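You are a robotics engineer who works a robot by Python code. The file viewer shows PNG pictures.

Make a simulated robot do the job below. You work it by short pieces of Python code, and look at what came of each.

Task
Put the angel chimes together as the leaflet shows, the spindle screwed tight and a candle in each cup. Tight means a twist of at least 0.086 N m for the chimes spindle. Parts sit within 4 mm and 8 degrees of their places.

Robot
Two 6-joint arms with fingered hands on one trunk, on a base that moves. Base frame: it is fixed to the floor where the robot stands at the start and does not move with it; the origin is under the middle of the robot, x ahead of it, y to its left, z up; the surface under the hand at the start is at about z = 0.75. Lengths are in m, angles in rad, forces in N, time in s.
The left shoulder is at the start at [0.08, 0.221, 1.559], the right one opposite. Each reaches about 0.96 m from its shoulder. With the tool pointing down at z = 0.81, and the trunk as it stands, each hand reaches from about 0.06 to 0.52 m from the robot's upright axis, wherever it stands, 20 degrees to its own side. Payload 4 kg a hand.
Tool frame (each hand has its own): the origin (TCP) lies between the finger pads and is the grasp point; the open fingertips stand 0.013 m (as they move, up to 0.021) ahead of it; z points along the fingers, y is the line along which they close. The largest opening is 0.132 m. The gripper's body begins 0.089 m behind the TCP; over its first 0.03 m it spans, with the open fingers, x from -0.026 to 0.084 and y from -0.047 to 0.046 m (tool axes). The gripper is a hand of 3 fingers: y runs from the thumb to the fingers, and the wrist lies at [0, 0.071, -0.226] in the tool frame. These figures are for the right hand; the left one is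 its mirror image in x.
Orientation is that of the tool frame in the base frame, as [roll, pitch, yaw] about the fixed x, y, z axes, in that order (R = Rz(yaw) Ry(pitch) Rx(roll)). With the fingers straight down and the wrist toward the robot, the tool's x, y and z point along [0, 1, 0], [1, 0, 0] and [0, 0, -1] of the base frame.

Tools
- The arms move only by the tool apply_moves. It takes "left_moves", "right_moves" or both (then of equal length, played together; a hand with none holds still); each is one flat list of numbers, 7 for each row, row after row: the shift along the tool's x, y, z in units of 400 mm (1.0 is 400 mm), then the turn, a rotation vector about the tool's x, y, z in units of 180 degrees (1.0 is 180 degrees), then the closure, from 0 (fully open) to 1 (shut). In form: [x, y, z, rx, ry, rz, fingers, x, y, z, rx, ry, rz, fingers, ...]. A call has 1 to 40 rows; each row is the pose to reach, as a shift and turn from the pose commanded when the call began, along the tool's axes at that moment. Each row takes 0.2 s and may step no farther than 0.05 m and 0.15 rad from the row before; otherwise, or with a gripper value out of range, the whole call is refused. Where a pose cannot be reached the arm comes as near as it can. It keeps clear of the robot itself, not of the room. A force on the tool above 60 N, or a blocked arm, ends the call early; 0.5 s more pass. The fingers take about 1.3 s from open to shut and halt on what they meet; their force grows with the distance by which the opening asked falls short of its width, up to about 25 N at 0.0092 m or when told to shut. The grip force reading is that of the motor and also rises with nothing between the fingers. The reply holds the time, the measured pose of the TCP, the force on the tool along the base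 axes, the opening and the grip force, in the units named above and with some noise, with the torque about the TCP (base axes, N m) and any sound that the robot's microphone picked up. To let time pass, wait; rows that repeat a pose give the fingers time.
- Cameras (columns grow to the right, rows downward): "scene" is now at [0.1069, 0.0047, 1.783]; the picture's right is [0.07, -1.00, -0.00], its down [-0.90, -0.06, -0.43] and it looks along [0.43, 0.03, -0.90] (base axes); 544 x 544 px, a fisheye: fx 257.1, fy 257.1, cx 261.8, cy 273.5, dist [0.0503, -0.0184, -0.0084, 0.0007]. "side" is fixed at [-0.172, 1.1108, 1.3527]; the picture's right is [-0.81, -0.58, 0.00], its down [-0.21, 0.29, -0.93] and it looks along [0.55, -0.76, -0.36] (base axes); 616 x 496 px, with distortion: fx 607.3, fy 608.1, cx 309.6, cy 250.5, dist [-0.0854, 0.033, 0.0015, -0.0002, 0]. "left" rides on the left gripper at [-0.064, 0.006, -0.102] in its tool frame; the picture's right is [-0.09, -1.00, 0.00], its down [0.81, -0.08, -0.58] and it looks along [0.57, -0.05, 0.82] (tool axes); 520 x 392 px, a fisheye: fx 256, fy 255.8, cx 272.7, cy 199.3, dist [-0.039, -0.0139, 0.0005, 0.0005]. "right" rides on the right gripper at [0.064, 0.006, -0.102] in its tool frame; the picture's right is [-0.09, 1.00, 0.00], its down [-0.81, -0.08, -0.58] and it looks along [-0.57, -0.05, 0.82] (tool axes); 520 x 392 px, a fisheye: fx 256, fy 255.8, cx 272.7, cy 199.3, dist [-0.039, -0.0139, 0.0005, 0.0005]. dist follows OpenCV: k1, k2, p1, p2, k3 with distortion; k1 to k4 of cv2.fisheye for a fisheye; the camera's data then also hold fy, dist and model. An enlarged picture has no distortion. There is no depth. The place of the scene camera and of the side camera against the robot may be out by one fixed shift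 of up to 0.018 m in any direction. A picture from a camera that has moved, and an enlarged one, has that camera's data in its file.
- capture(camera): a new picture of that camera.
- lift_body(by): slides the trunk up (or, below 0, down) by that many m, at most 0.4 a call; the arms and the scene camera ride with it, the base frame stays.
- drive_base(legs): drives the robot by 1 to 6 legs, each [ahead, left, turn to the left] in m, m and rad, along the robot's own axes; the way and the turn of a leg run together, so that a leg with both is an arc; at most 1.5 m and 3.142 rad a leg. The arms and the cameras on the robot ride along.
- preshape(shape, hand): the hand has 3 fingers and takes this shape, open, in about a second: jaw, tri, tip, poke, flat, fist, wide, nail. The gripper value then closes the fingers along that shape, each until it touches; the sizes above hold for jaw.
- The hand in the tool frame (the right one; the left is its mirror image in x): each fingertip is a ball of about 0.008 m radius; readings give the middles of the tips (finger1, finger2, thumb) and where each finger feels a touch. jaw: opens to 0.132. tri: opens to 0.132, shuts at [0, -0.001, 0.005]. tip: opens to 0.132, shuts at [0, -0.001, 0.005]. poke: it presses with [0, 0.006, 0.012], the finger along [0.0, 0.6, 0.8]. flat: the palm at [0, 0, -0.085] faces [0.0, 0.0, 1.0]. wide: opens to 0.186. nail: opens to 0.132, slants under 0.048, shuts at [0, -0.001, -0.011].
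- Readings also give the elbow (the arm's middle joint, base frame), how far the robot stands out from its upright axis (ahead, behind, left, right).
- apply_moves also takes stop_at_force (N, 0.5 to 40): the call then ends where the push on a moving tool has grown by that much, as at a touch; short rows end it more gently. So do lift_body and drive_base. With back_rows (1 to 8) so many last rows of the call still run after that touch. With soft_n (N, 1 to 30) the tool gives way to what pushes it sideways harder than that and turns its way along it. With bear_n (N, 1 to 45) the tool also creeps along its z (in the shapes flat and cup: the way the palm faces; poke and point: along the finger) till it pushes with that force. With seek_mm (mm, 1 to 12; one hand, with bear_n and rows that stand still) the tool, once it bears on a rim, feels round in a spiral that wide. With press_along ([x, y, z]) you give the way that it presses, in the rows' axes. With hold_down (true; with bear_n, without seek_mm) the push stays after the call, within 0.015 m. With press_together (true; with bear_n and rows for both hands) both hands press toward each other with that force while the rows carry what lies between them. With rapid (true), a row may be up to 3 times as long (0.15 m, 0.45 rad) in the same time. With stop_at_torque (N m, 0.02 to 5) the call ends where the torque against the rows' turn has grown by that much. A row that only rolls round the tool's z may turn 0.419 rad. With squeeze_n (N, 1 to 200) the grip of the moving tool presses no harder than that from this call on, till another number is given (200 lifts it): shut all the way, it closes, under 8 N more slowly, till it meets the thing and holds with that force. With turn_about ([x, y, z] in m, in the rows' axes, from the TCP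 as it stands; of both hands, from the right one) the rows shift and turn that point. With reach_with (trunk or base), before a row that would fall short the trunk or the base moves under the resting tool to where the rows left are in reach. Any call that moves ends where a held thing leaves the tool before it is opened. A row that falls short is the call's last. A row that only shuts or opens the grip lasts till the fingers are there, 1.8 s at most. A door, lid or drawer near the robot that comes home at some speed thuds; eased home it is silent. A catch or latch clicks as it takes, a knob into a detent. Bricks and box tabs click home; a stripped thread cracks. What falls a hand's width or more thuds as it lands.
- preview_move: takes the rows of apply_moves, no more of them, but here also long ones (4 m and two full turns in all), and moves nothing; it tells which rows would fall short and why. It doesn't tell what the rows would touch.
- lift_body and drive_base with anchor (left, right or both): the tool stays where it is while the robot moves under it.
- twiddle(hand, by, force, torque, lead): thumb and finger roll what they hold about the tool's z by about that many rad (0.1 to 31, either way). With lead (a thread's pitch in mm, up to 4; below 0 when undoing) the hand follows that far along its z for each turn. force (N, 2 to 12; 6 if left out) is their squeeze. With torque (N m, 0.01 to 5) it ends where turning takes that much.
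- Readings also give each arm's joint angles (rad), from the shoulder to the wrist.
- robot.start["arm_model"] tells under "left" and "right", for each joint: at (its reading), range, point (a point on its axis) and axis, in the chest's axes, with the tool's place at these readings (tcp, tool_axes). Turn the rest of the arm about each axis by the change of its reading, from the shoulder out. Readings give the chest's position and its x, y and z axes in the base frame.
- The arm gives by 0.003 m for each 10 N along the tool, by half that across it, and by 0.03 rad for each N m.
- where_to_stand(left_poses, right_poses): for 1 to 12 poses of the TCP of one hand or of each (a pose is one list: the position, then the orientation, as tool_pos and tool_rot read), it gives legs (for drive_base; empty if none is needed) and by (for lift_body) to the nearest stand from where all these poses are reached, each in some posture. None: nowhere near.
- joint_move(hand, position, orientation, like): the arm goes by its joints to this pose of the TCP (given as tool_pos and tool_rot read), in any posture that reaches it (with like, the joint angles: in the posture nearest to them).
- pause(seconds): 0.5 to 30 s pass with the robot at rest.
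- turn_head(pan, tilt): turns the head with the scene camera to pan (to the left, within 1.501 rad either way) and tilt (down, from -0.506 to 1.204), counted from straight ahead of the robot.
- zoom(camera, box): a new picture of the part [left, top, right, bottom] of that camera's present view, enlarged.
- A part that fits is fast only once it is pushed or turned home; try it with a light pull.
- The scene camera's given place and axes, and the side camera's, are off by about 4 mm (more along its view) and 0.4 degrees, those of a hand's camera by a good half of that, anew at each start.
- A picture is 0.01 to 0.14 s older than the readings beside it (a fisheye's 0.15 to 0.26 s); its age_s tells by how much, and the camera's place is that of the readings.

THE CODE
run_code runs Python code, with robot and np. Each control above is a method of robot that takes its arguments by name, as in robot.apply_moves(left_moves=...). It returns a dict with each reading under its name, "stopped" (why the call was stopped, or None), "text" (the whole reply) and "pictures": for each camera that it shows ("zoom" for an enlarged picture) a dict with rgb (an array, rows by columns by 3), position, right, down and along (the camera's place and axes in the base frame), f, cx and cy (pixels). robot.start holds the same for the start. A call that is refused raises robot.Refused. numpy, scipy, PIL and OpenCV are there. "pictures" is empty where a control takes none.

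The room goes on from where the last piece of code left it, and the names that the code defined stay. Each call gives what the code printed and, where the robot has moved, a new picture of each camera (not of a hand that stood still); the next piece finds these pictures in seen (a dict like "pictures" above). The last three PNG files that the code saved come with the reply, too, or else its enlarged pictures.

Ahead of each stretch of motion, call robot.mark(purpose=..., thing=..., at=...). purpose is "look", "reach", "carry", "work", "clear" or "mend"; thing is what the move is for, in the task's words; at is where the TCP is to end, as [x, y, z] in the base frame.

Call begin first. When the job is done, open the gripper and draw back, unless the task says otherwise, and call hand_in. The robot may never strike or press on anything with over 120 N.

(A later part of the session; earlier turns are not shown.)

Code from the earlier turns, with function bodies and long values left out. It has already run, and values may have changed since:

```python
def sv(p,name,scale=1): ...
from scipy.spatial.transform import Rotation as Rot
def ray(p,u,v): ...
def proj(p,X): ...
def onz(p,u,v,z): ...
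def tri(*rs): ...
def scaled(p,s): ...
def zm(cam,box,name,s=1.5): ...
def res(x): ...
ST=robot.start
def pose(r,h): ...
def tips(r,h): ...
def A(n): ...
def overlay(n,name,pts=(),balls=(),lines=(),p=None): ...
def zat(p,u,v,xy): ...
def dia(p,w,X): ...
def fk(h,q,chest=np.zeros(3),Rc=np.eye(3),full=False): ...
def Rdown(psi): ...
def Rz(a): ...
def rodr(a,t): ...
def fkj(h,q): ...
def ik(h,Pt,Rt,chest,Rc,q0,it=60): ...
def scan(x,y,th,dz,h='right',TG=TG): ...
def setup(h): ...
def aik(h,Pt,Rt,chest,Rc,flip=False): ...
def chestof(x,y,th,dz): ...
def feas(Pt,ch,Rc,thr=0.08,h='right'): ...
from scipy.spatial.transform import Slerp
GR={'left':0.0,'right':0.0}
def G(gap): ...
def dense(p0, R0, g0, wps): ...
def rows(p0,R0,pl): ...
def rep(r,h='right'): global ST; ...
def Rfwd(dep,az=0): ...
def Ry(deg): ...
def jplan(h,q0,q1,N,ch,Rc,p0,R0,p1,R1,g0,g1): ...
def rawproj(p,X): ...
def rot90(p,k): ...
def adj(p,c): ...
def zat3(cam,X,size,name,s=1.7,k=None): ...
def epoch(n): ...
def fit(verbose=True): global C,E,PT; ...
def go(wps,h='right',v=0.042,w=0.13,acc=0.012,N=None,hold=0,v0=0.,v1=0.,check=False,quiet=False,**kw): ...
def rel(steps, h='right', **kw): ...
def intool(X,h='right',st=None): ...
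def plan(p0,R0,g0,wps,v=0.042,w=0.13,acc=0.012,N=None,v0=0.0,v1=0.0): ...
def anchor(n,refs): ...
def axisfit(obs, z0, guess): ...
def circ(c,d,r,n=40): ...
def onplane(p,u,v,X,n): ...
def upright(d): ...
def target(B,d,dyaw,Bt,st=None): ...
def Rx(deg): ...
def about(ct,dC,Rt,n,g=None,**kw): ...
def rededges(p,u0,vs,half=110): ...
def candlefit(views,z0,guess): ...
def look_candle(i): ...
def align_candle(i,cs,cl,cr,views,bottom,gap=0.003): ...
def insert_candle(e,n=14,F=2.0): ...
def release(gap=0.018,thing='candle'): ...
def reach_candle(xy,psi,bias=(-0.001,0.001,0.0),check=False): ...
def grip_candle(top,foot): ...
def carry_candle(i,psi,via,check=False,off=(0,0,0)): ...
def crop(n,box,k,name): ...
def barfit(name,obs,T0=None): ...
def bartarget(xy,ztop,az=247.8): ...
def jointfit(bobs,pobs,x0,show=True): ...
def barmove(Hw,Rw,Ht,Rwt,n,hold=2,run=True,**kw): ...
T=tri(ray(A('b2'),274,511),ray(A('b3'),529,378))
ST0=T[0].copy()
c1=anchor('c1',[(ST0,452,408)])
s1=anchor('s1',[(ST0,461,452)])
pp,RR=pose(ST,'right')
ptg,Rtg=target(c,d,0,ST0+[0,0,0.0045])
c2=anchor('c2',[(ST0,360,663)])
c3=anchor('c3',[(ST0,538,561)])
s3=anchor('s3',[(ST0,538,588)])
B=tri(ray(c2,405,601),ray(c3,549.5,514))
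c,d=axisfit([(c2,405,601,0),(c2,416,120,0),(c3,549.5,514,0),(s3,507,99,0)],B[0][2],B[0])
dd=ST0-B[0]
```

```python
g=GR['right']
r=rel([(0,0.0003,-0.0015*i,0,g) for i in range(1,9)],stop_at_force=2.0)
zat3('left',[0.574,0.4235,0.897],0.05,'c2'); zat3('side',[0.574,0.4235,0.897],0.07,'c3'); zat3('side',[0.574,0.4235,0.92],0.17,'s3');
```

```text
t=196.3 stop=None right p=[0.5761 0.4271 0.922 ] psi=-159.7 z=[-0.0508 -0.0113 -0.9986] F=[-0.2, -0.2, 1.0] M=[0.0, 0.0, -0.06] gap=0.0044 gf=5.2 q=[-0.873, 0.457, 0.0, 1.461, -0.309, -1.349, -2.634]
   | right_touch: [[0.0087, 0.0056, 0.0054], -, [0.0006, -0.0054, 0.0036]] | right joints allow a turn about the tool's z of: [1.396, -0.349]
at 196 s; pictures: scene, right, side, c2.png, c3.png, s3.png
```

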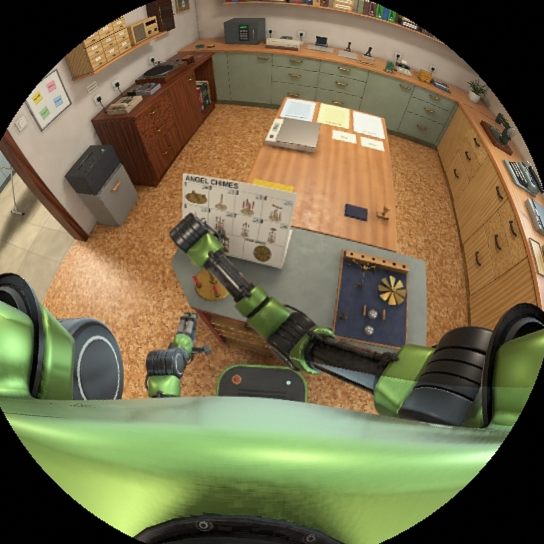

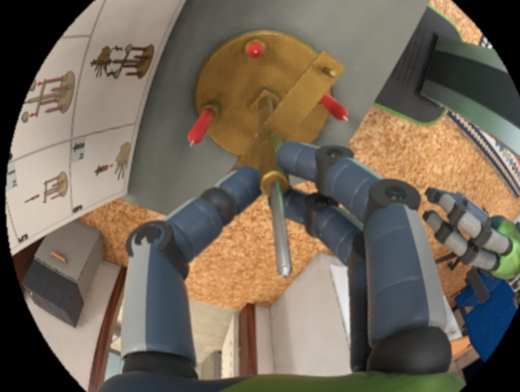

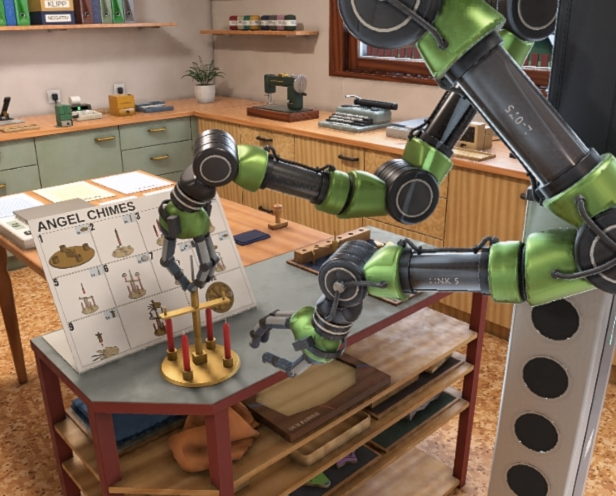

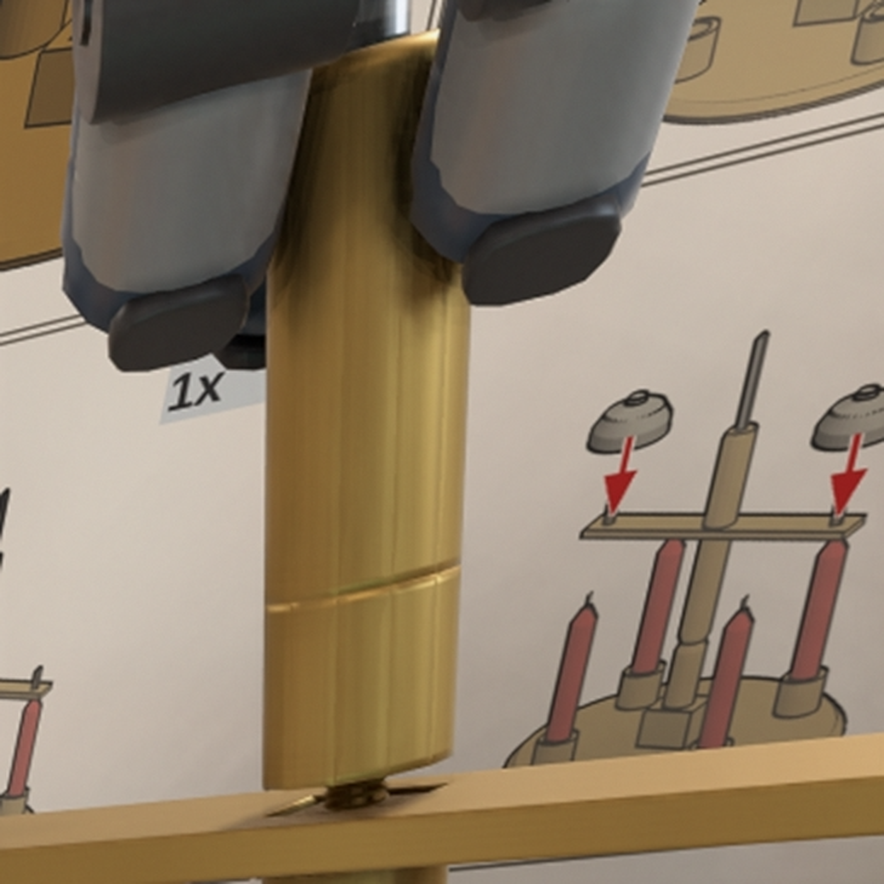

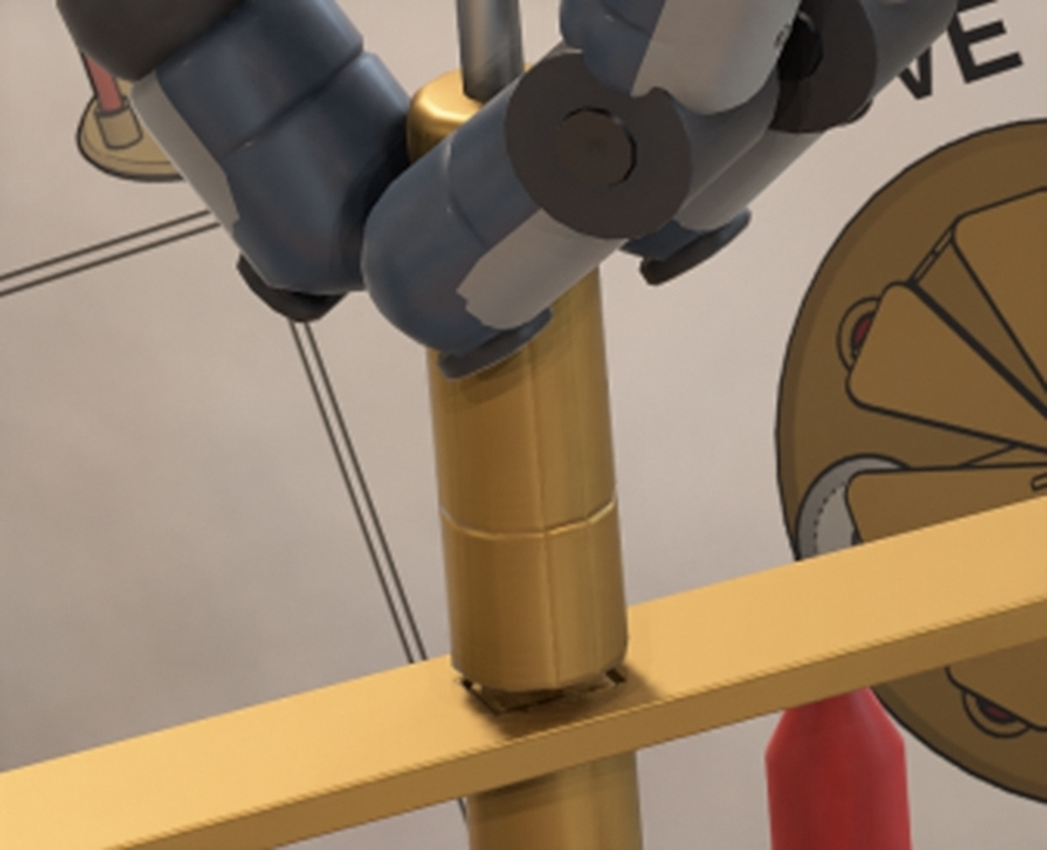

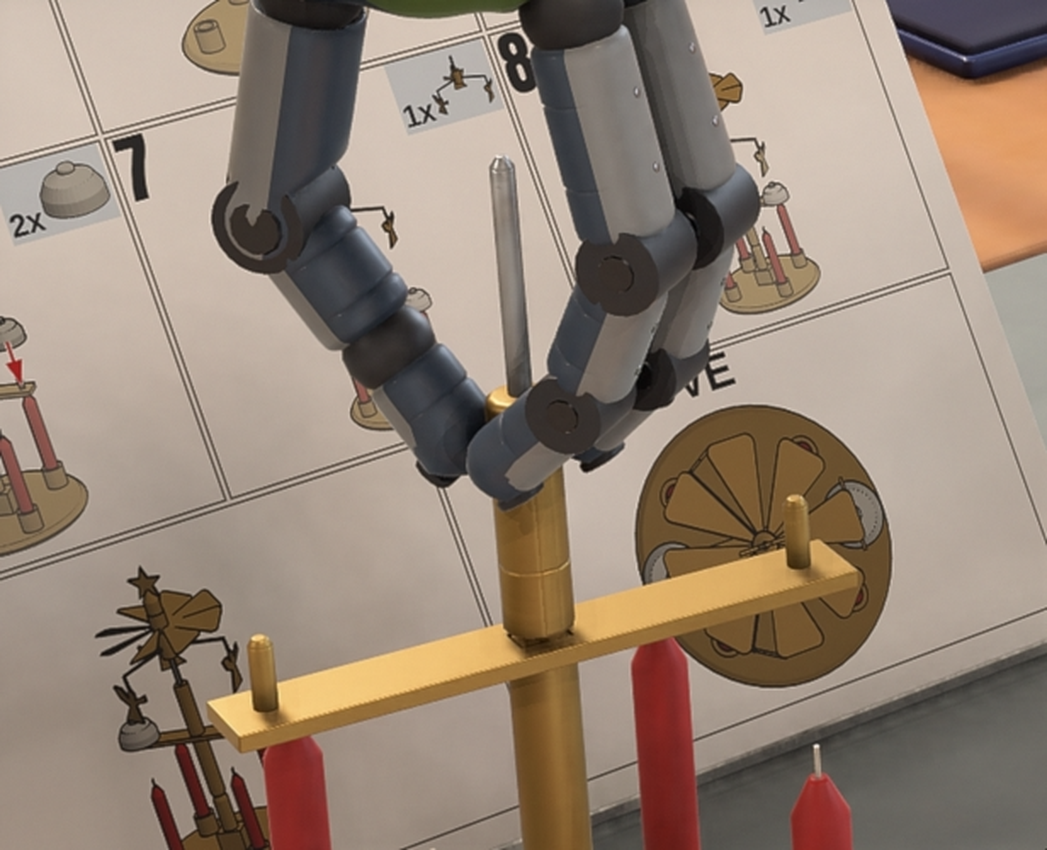

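```python
p0,R0=pose(ST,'right')
robot.mark(purpose='work',thing='spindle',at=[float(p0[0]),float(p0[1]),float(p0[2]-0.002)])
r=robot.twiddle(hand='right',by=3.1,force=5,torque=0.06,lead=0.8); rep(r); print(r['right_fingertips'])
zat3('left',[0.574,0.4235,0.897],0.05,'c2'); zat3('side',[0.574,0.4235,0.897],0.07,'c3'); zat3('right',[0.574,0.4235,0.92],0.10,'s1');
```

```text
t=217.2 stop=None right p=[0.5763 0.4275 0.9217] psi=142.9 z=[-0.0587 -0.0071 -0.9983] F=[0.9, 0.3, 0.5] M=[0.01, 0.0, 0.0] gap=0.0108 gf=0.2 q=[-0.929, 0.627, 0.0, 1.173, -0.674, -1.789, -1.728]
   | left_mean force: [0.13, 0.16, 0.16] | right_mean force: [0.11, -0.12, -0.33] | fingers rolled: 3.107 | strokes: 3
[[0.0108, 0.0165, 0.0055], [-0.011, 0.0093, 0.0041], [0.0009, -0.0143, 0.0043]]
at 217 s; pictures: scene, right, side, c2.png, c3.png, s1.png
```

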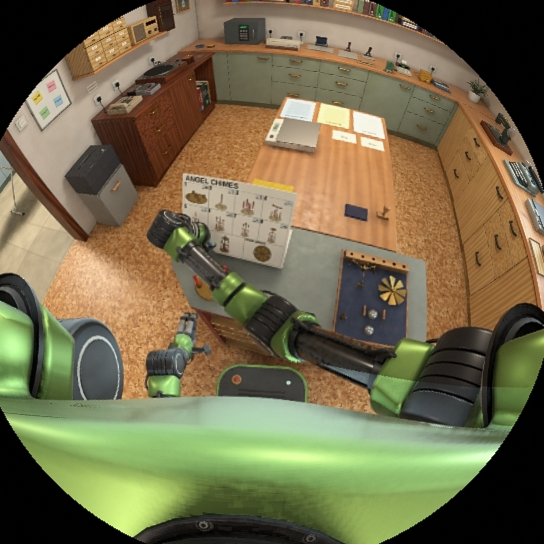

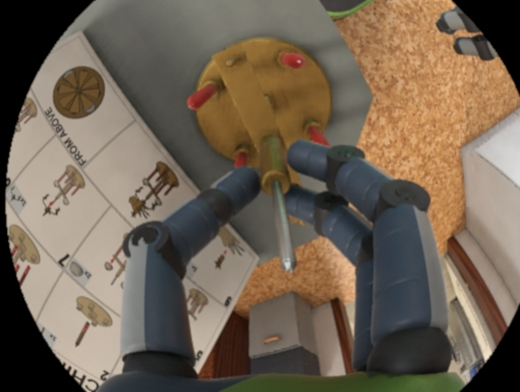

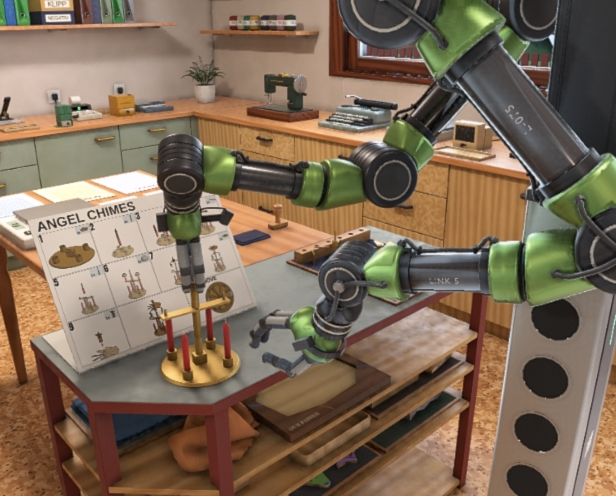

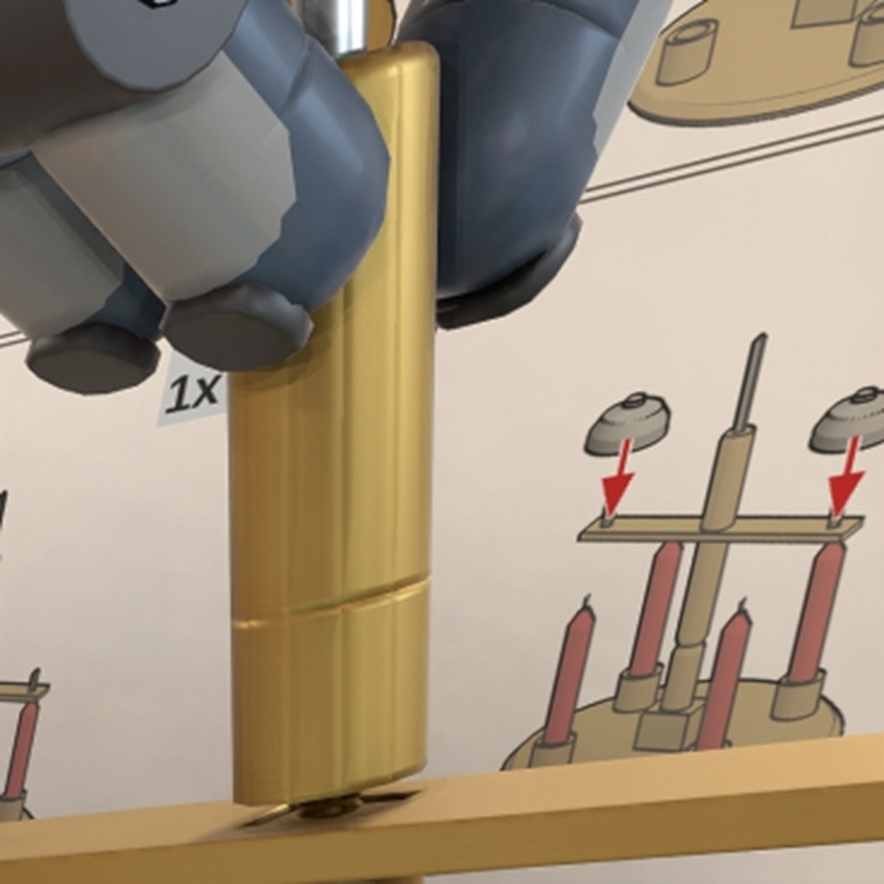

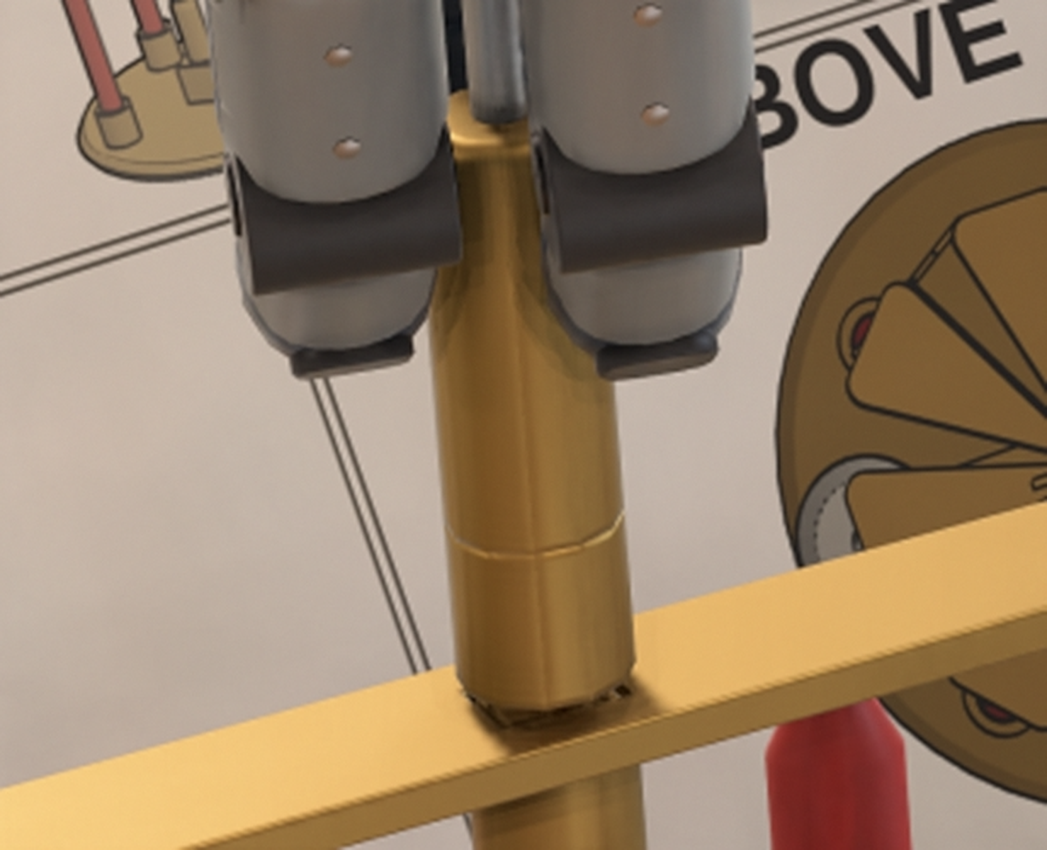

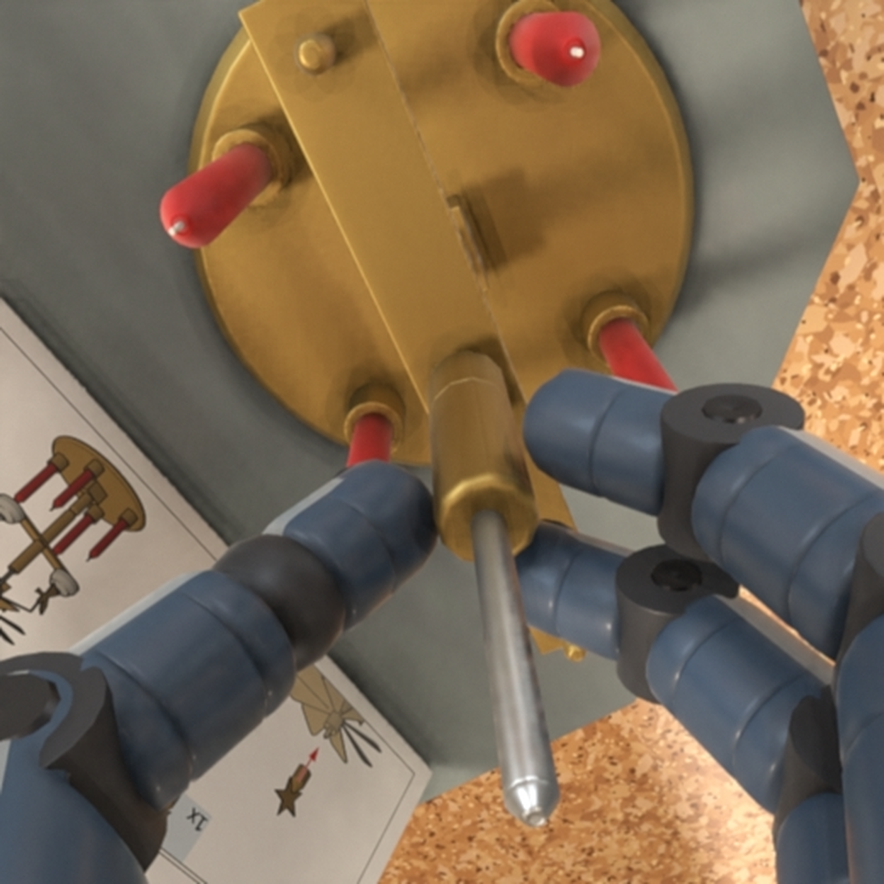

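```python
c2=A('c2'); c3=A('c3'); s1=A('s1')
F_=tri(ray(c2,329.5,783.5),ray(c3,546,676)); print('foot',F_)
c,d=axisfit([(c2,329.5,783.5,0),(c2,332,450,0),(c3,546,676,0),(c3,494,60,0)],0.917,F_[0]); print(c,d,intool(c))
pp,RR=pose(ST,'right')
for zt in (-0.003,-0.005,-0.007):
    o,e=ray(s1,486,520); ot=RR.T@(o-pp); et=RR.T@e; print(ot+et*(zt-ot[2])/et[2])
print(np.array([robot.capture(camera='side').get('right_moment') for i in range(2)]))
```

```text
foot (array([0.5705, 0.4264, 0.8769]), [np.float64(0.1), np.float64(0.1)])
axis res mm [-0.  0. -0.  0.]
[0.5705 0.4269 0.917 ] [-0.0027  0.012   0.9999] [0.0038 0.0041 0.005 ]
[ 0.0004  0.0035 -0.003 ]
[ 0.0017  0.0036 -0.005 ]
[ 0.0029  0.0037 -0.007 ]
[None None]
at 217 s; pictures: none, as the robot has not moved
```

```python
GR['right']=G(0.012)
Rt=Rdown(205); pt=np.array([0.5745,0.4250,0.9215])-Rt@np.array([0.002,0.002,0])
p0,R0=pose(ST,'right')
Rm=Slerp([0,1],Rot.from_matrix(np.array([R0,Rt])))(0.15).as_matrix()
r=go([(p0+0.15*(pt-p0),Rm,G(0.026)),(pt,Rt,G(0.026))],w=0.15,hold=2)
print(r.get('right_touch'),r['right_fingertips'])
zat3('left',[0.574,0.4235,0.897],0.05,'c2'); zat3('side',[0.574,0.4235,0.897],0.07,'c3'); zat3('right',[0.574,0.4235,0.92],0.10,'s1');
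```

```text
t=219.9 stop=None right p=[0.5757 0.427  0.922 ] psi=-155.0 z=[ 0.0041 -0.0003 -1.    ] F=[0.2, 0.1, 0.2] M=[0.0, 0.02, 0.01] gap=0.0259 gf=0.1 q=[-0.878, 0.417, 0.0, 1.511, -0.297, -1.29, -2.705]
   | left_mean force: [-0.03, -0.13, 0.06] | right_mean force: [0.18, 0.08, -0.29] | right joints allow a turn about the tool's z of: [1.571, -0.175]
None [[0.0123, 0.0204, 0.0062], [-0.0125, 0.0207, 0.0042], [0.0001, -0.0218, 0.0041]]
at 220 s; pictures: scene, right, side, c2.png, c3.png, s1.png
```

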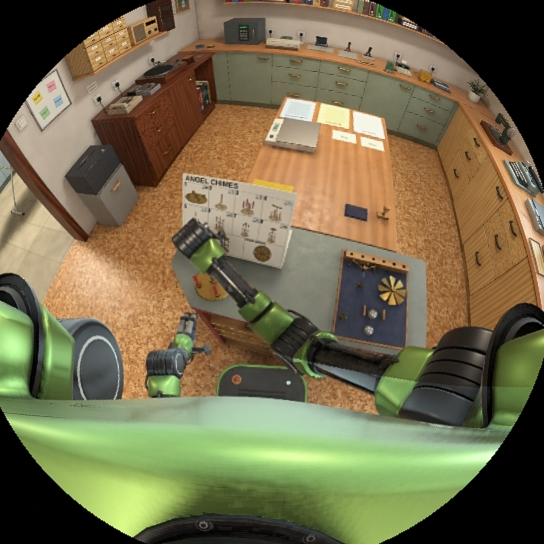

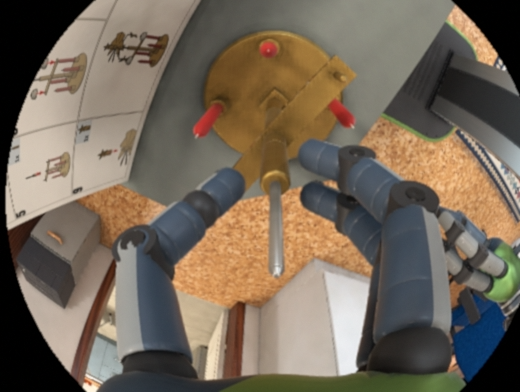

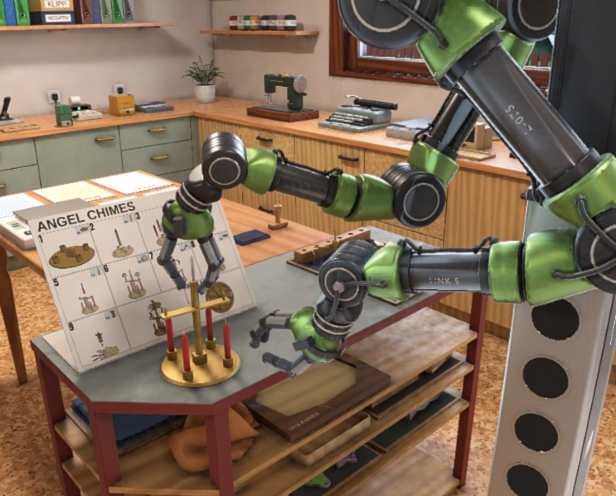

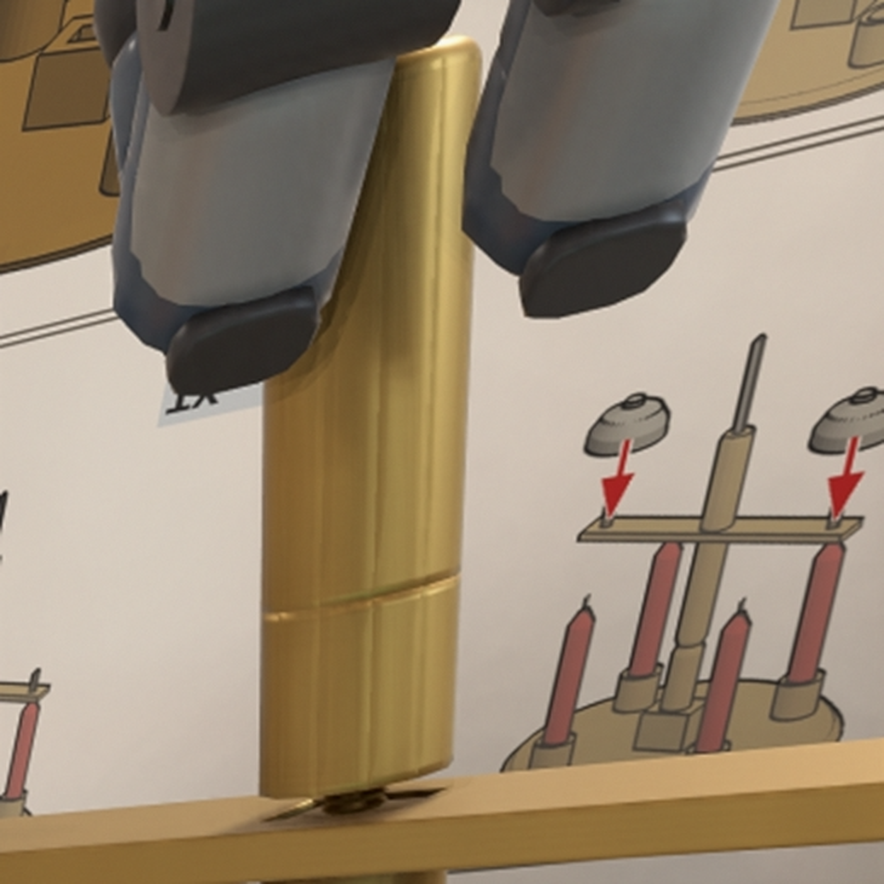

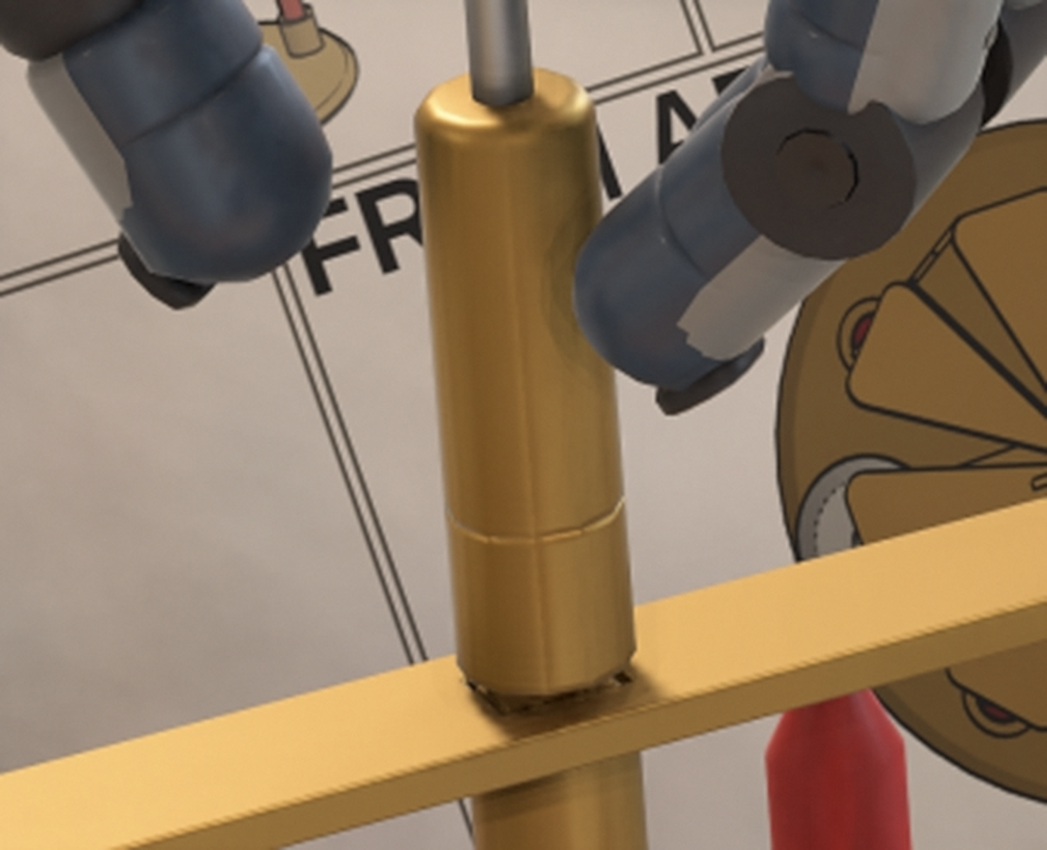

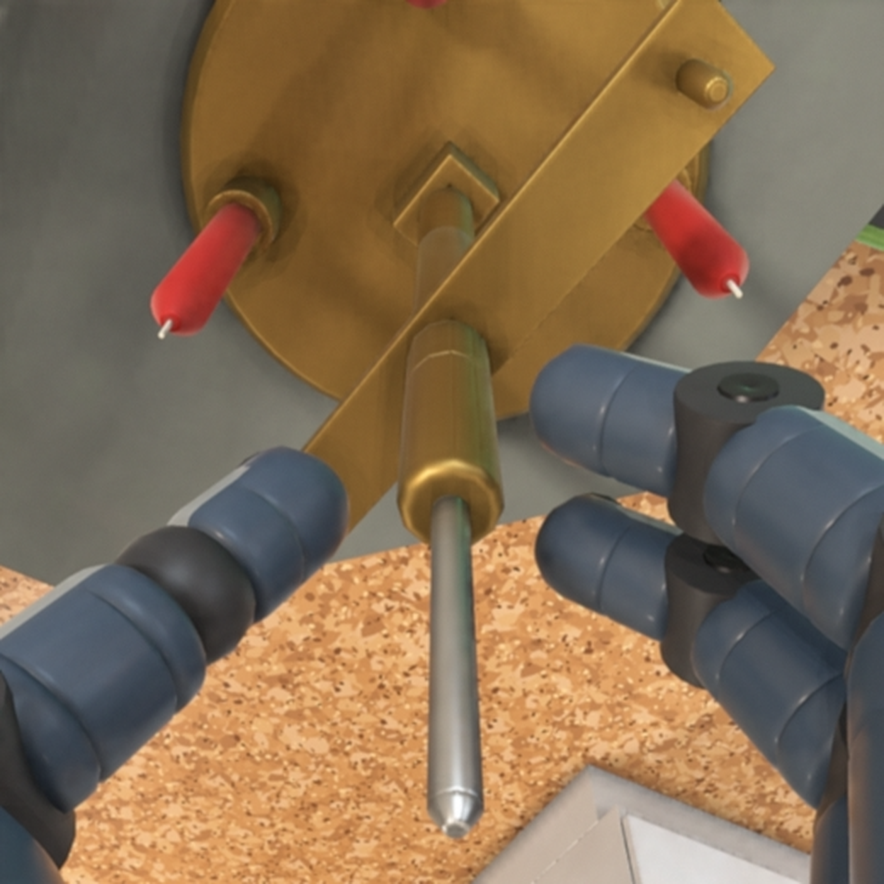

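```python
r=robot.twiddle(hand='right',by=17,force=5,torque=0.06,lead=0.8); rep(r); print(r['right_fingertips'])
zat3('left',[0.574,0.4235,0.897],0.05,'c2'); zat3('side',[0.574,0.4235,0.897],0.07,'c3'); zat3('right',[0.574,0.4235,0.92],0.10,'s1');
```

```text
t=265.6 stop=the grip shut on nothing right p=[0.5765 0.4256 0.9224] psi=-165.6 z=[ 0.0025  0.0048 -1.    ] F=[0.1, 0.1, -0.7] M=[-0.03, -0.05, 0.03] gap=0.001 gf=5.2 q=[-0.894, 0.436, 0.0, 1.482, -0.41, -1.342, -2.519]
   | left_mean force: [0.03, 0.07, 0.25] | right_mean force: [0.06, -0.07, 0.08] | right_touch: [[0.0075, 0.0092, 0.0061], [-0.0069, 0.0063, 0.0051], [0.0019, -0.0029, 0.0046]] | fingers rolled: 6.283 | strokes: 6 | stopped: the grip shut on nothing
[[0.013, 0.0118, 0.0051], [-0.0119, 0.0078, 0.0053], [0.0001, -0.0097, 0.0039]]
at 266 s; pictures: scene, right, side, c2.png, c3.png, s1.png
```

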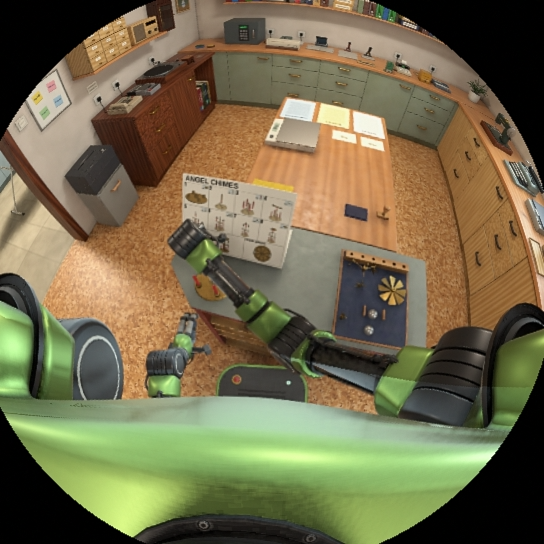

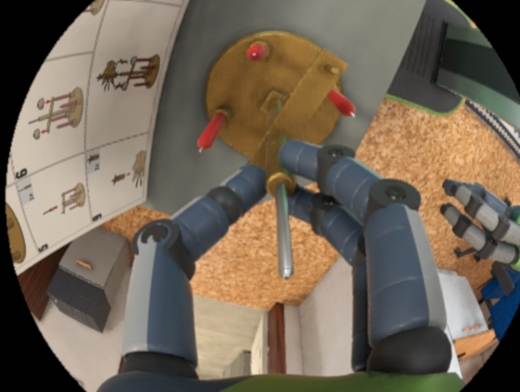

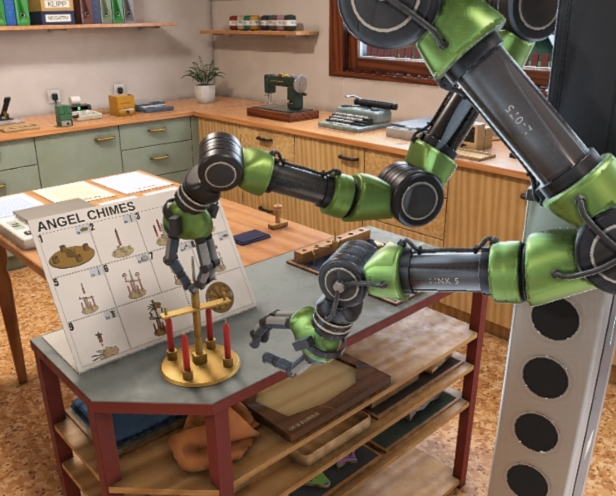

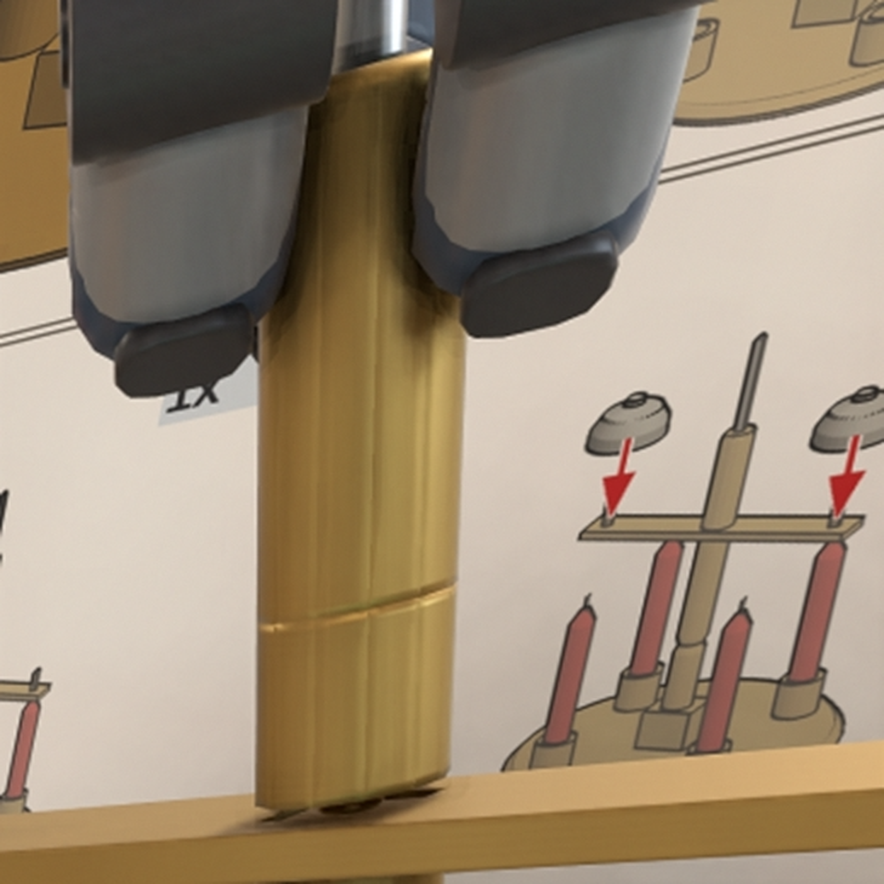

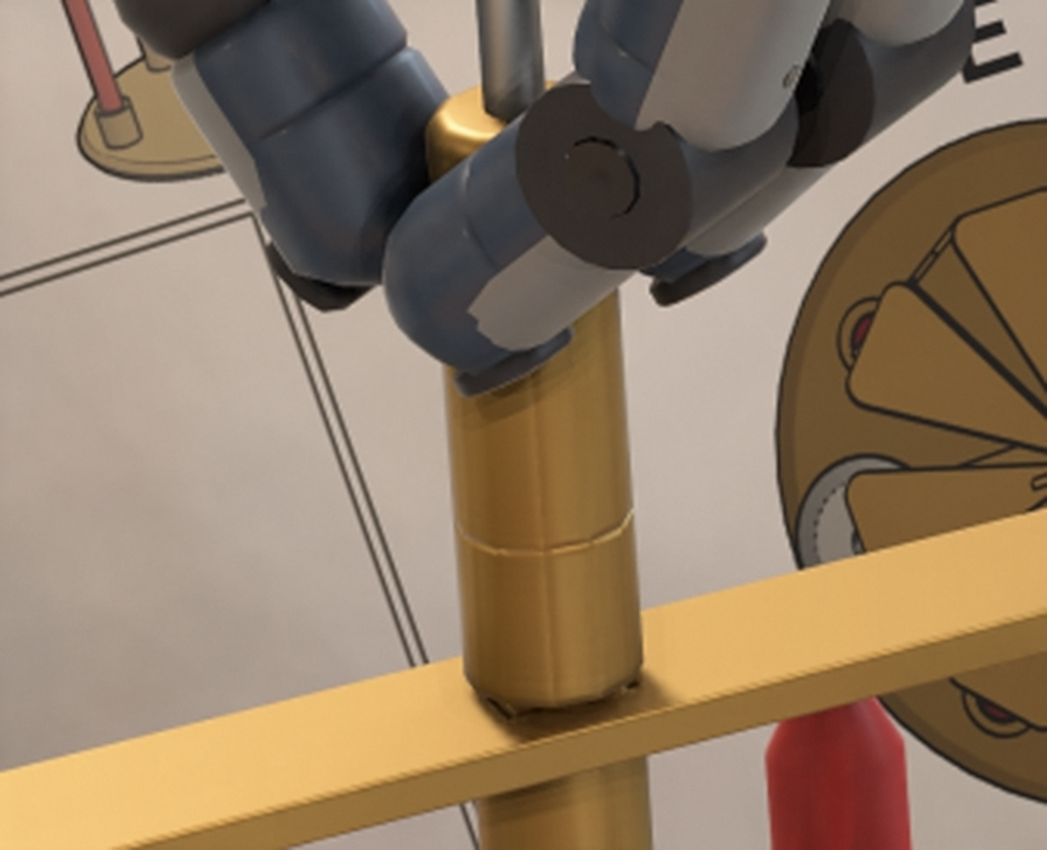

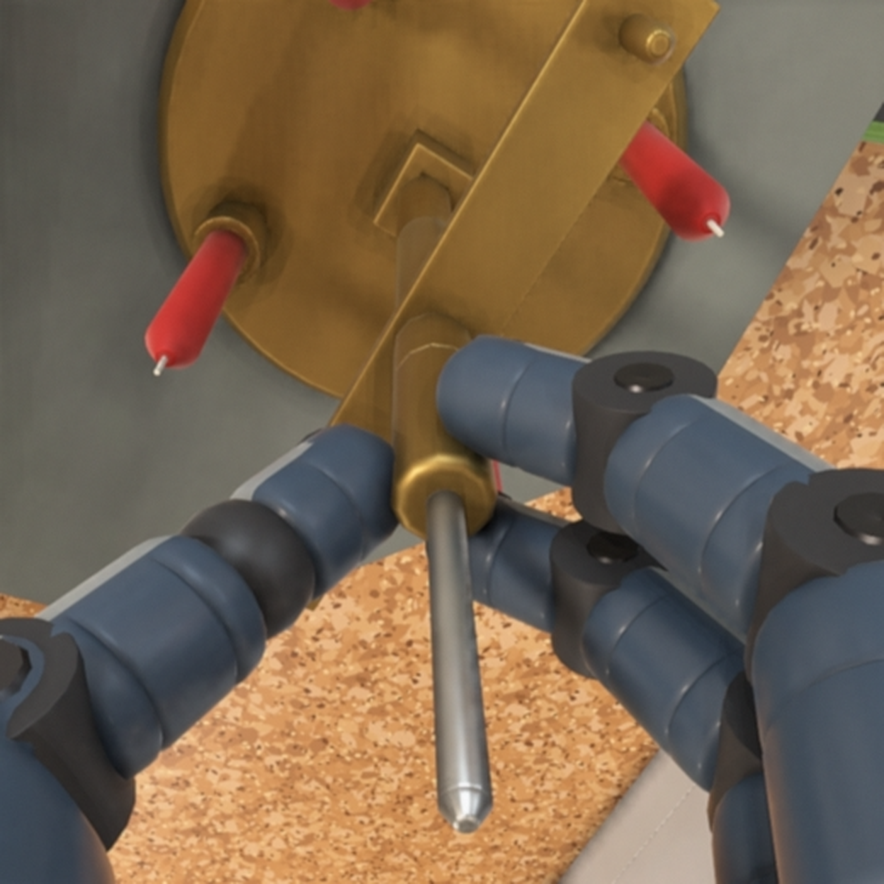

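```python
SR=np.array([0.5733,0.4237]); ZS=0.9215
def psi_now():
    p,R=pose(ST,'right'); return np.degrees(np.arctan2(R[1,1],R[0,1]))%360
def turn(to,step=8.,dz=0.,ct=None,hold=0,**kw):
    p0,R0=pose(ST,'right'); a=to-psi_now(); n=int(np.ceil(abs(a)/step)); C0=p0+R0@ct; pl=[]
    for t in np.arange(1,n+1)/n:
        R=Rz(np.radians(a*t))@R0; pl.append((C0+[0,0,dz*t]-R@ct,R,GR['right']))
    pl+=[pl[-1]]*hold
    r=robot.apply_moves(right_moves=rows(p0,R0,pl),**kw); rep(r); return r
def windback(to,ct,gap=0.022,sq=5,close=True):
    p0,R0=pose(ST,'right'); ps=psi_now(); C0=np.r_[SR,ZS]; c0=R0.T@(C0-p0); n=int(np.ceil(abs(to-ps)/8.)); pl=[(p0,R0,G(gap))]
    sl=Slerp([0,1],Rot.from_matrix(np.array([R0,Rdown(to)])))
    for t in np.arange(1,n+1)/n:
        R=sl(t).as_matrix(); pl.append((C0-R@(c0+t*(ct-c0)),R,G(gap)))
    if close: pl.append((pl[-1][0],pl[-1][1],G(0.002)))
    r=robot.apply_moves(right_moves=rows(p0,R0,pl),squeeze_n=sq,stop_at_force=4); GR['right']=pl[-1][2]; rep(r); print(r['right_fingertips']); return r
GR['right']=1.0
r=turn(130,ct=np.array([0.001,0.0045,0]),stop_at_torque=0.06,squeeze_n=5); print(r['right_fingertips'])
r=rel([(0,0,0,0,G(0.022))]); print(r.get('right_touch'),r['right_fingertips'])
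zat3('left',[0.574,0.4235,0.897],0.05,'c2'); zat3('side',[0.574,0.4235,0.897],0.07,'c3');
```

```text
t=267.9 stop=None right p=[0.5758 0.4197 0.9214] psi=130.3 z=[ 0.0047  0.0006 -1.    ] F=[0.5, 0.5, 1.3] M=[0.04, 0.01, -0.02] gap=0.0011 gf=5.3 q=[-0.935, 0.632, 0.0, 1.157, -0.721, -1.885, -1.529]
   | right_touch: [[0.0074, 0.0094, 0.0059], [-0.0057, 0.0061, 0.0051], [0.001, -0.0028, 0.0041]] | right joints allow a turn about the tool's z of: [0.175, -1.571]
[[0.013, 0.0118, 0.0051], [-0.0119, 0.0078, 0.0053], [0.0001, -0.0097, 0.0039]]
t=269.1 stop=None right p=[0.5756 0.4195 0.921 ] psi=130.4 z=[ 0.0032 -0.0007 -1.    ] F=[0.8, 0.6, 0.7] M=[0.01, -0.03, -0.04] gap=0.0222 gf=0.1 q=[-0.935, 0.632, 0.0, 1.155, -0.721, -1.885, -1.529]
   | left_mean force: [0.03, -0.08, -0.18] | right_mean force: [-0.1, 0.02, 0.99] | right joints allow a turn about the tool's z of: [0.175, -1.571]
None [[0.0123, 0.02, 0.0049], [-0.012, 0.019, 0.0054], [-0.0012, -0.0194, 0.0034]]
at 269 s; pictures: scene, right, side, c2.png, c3.png
```

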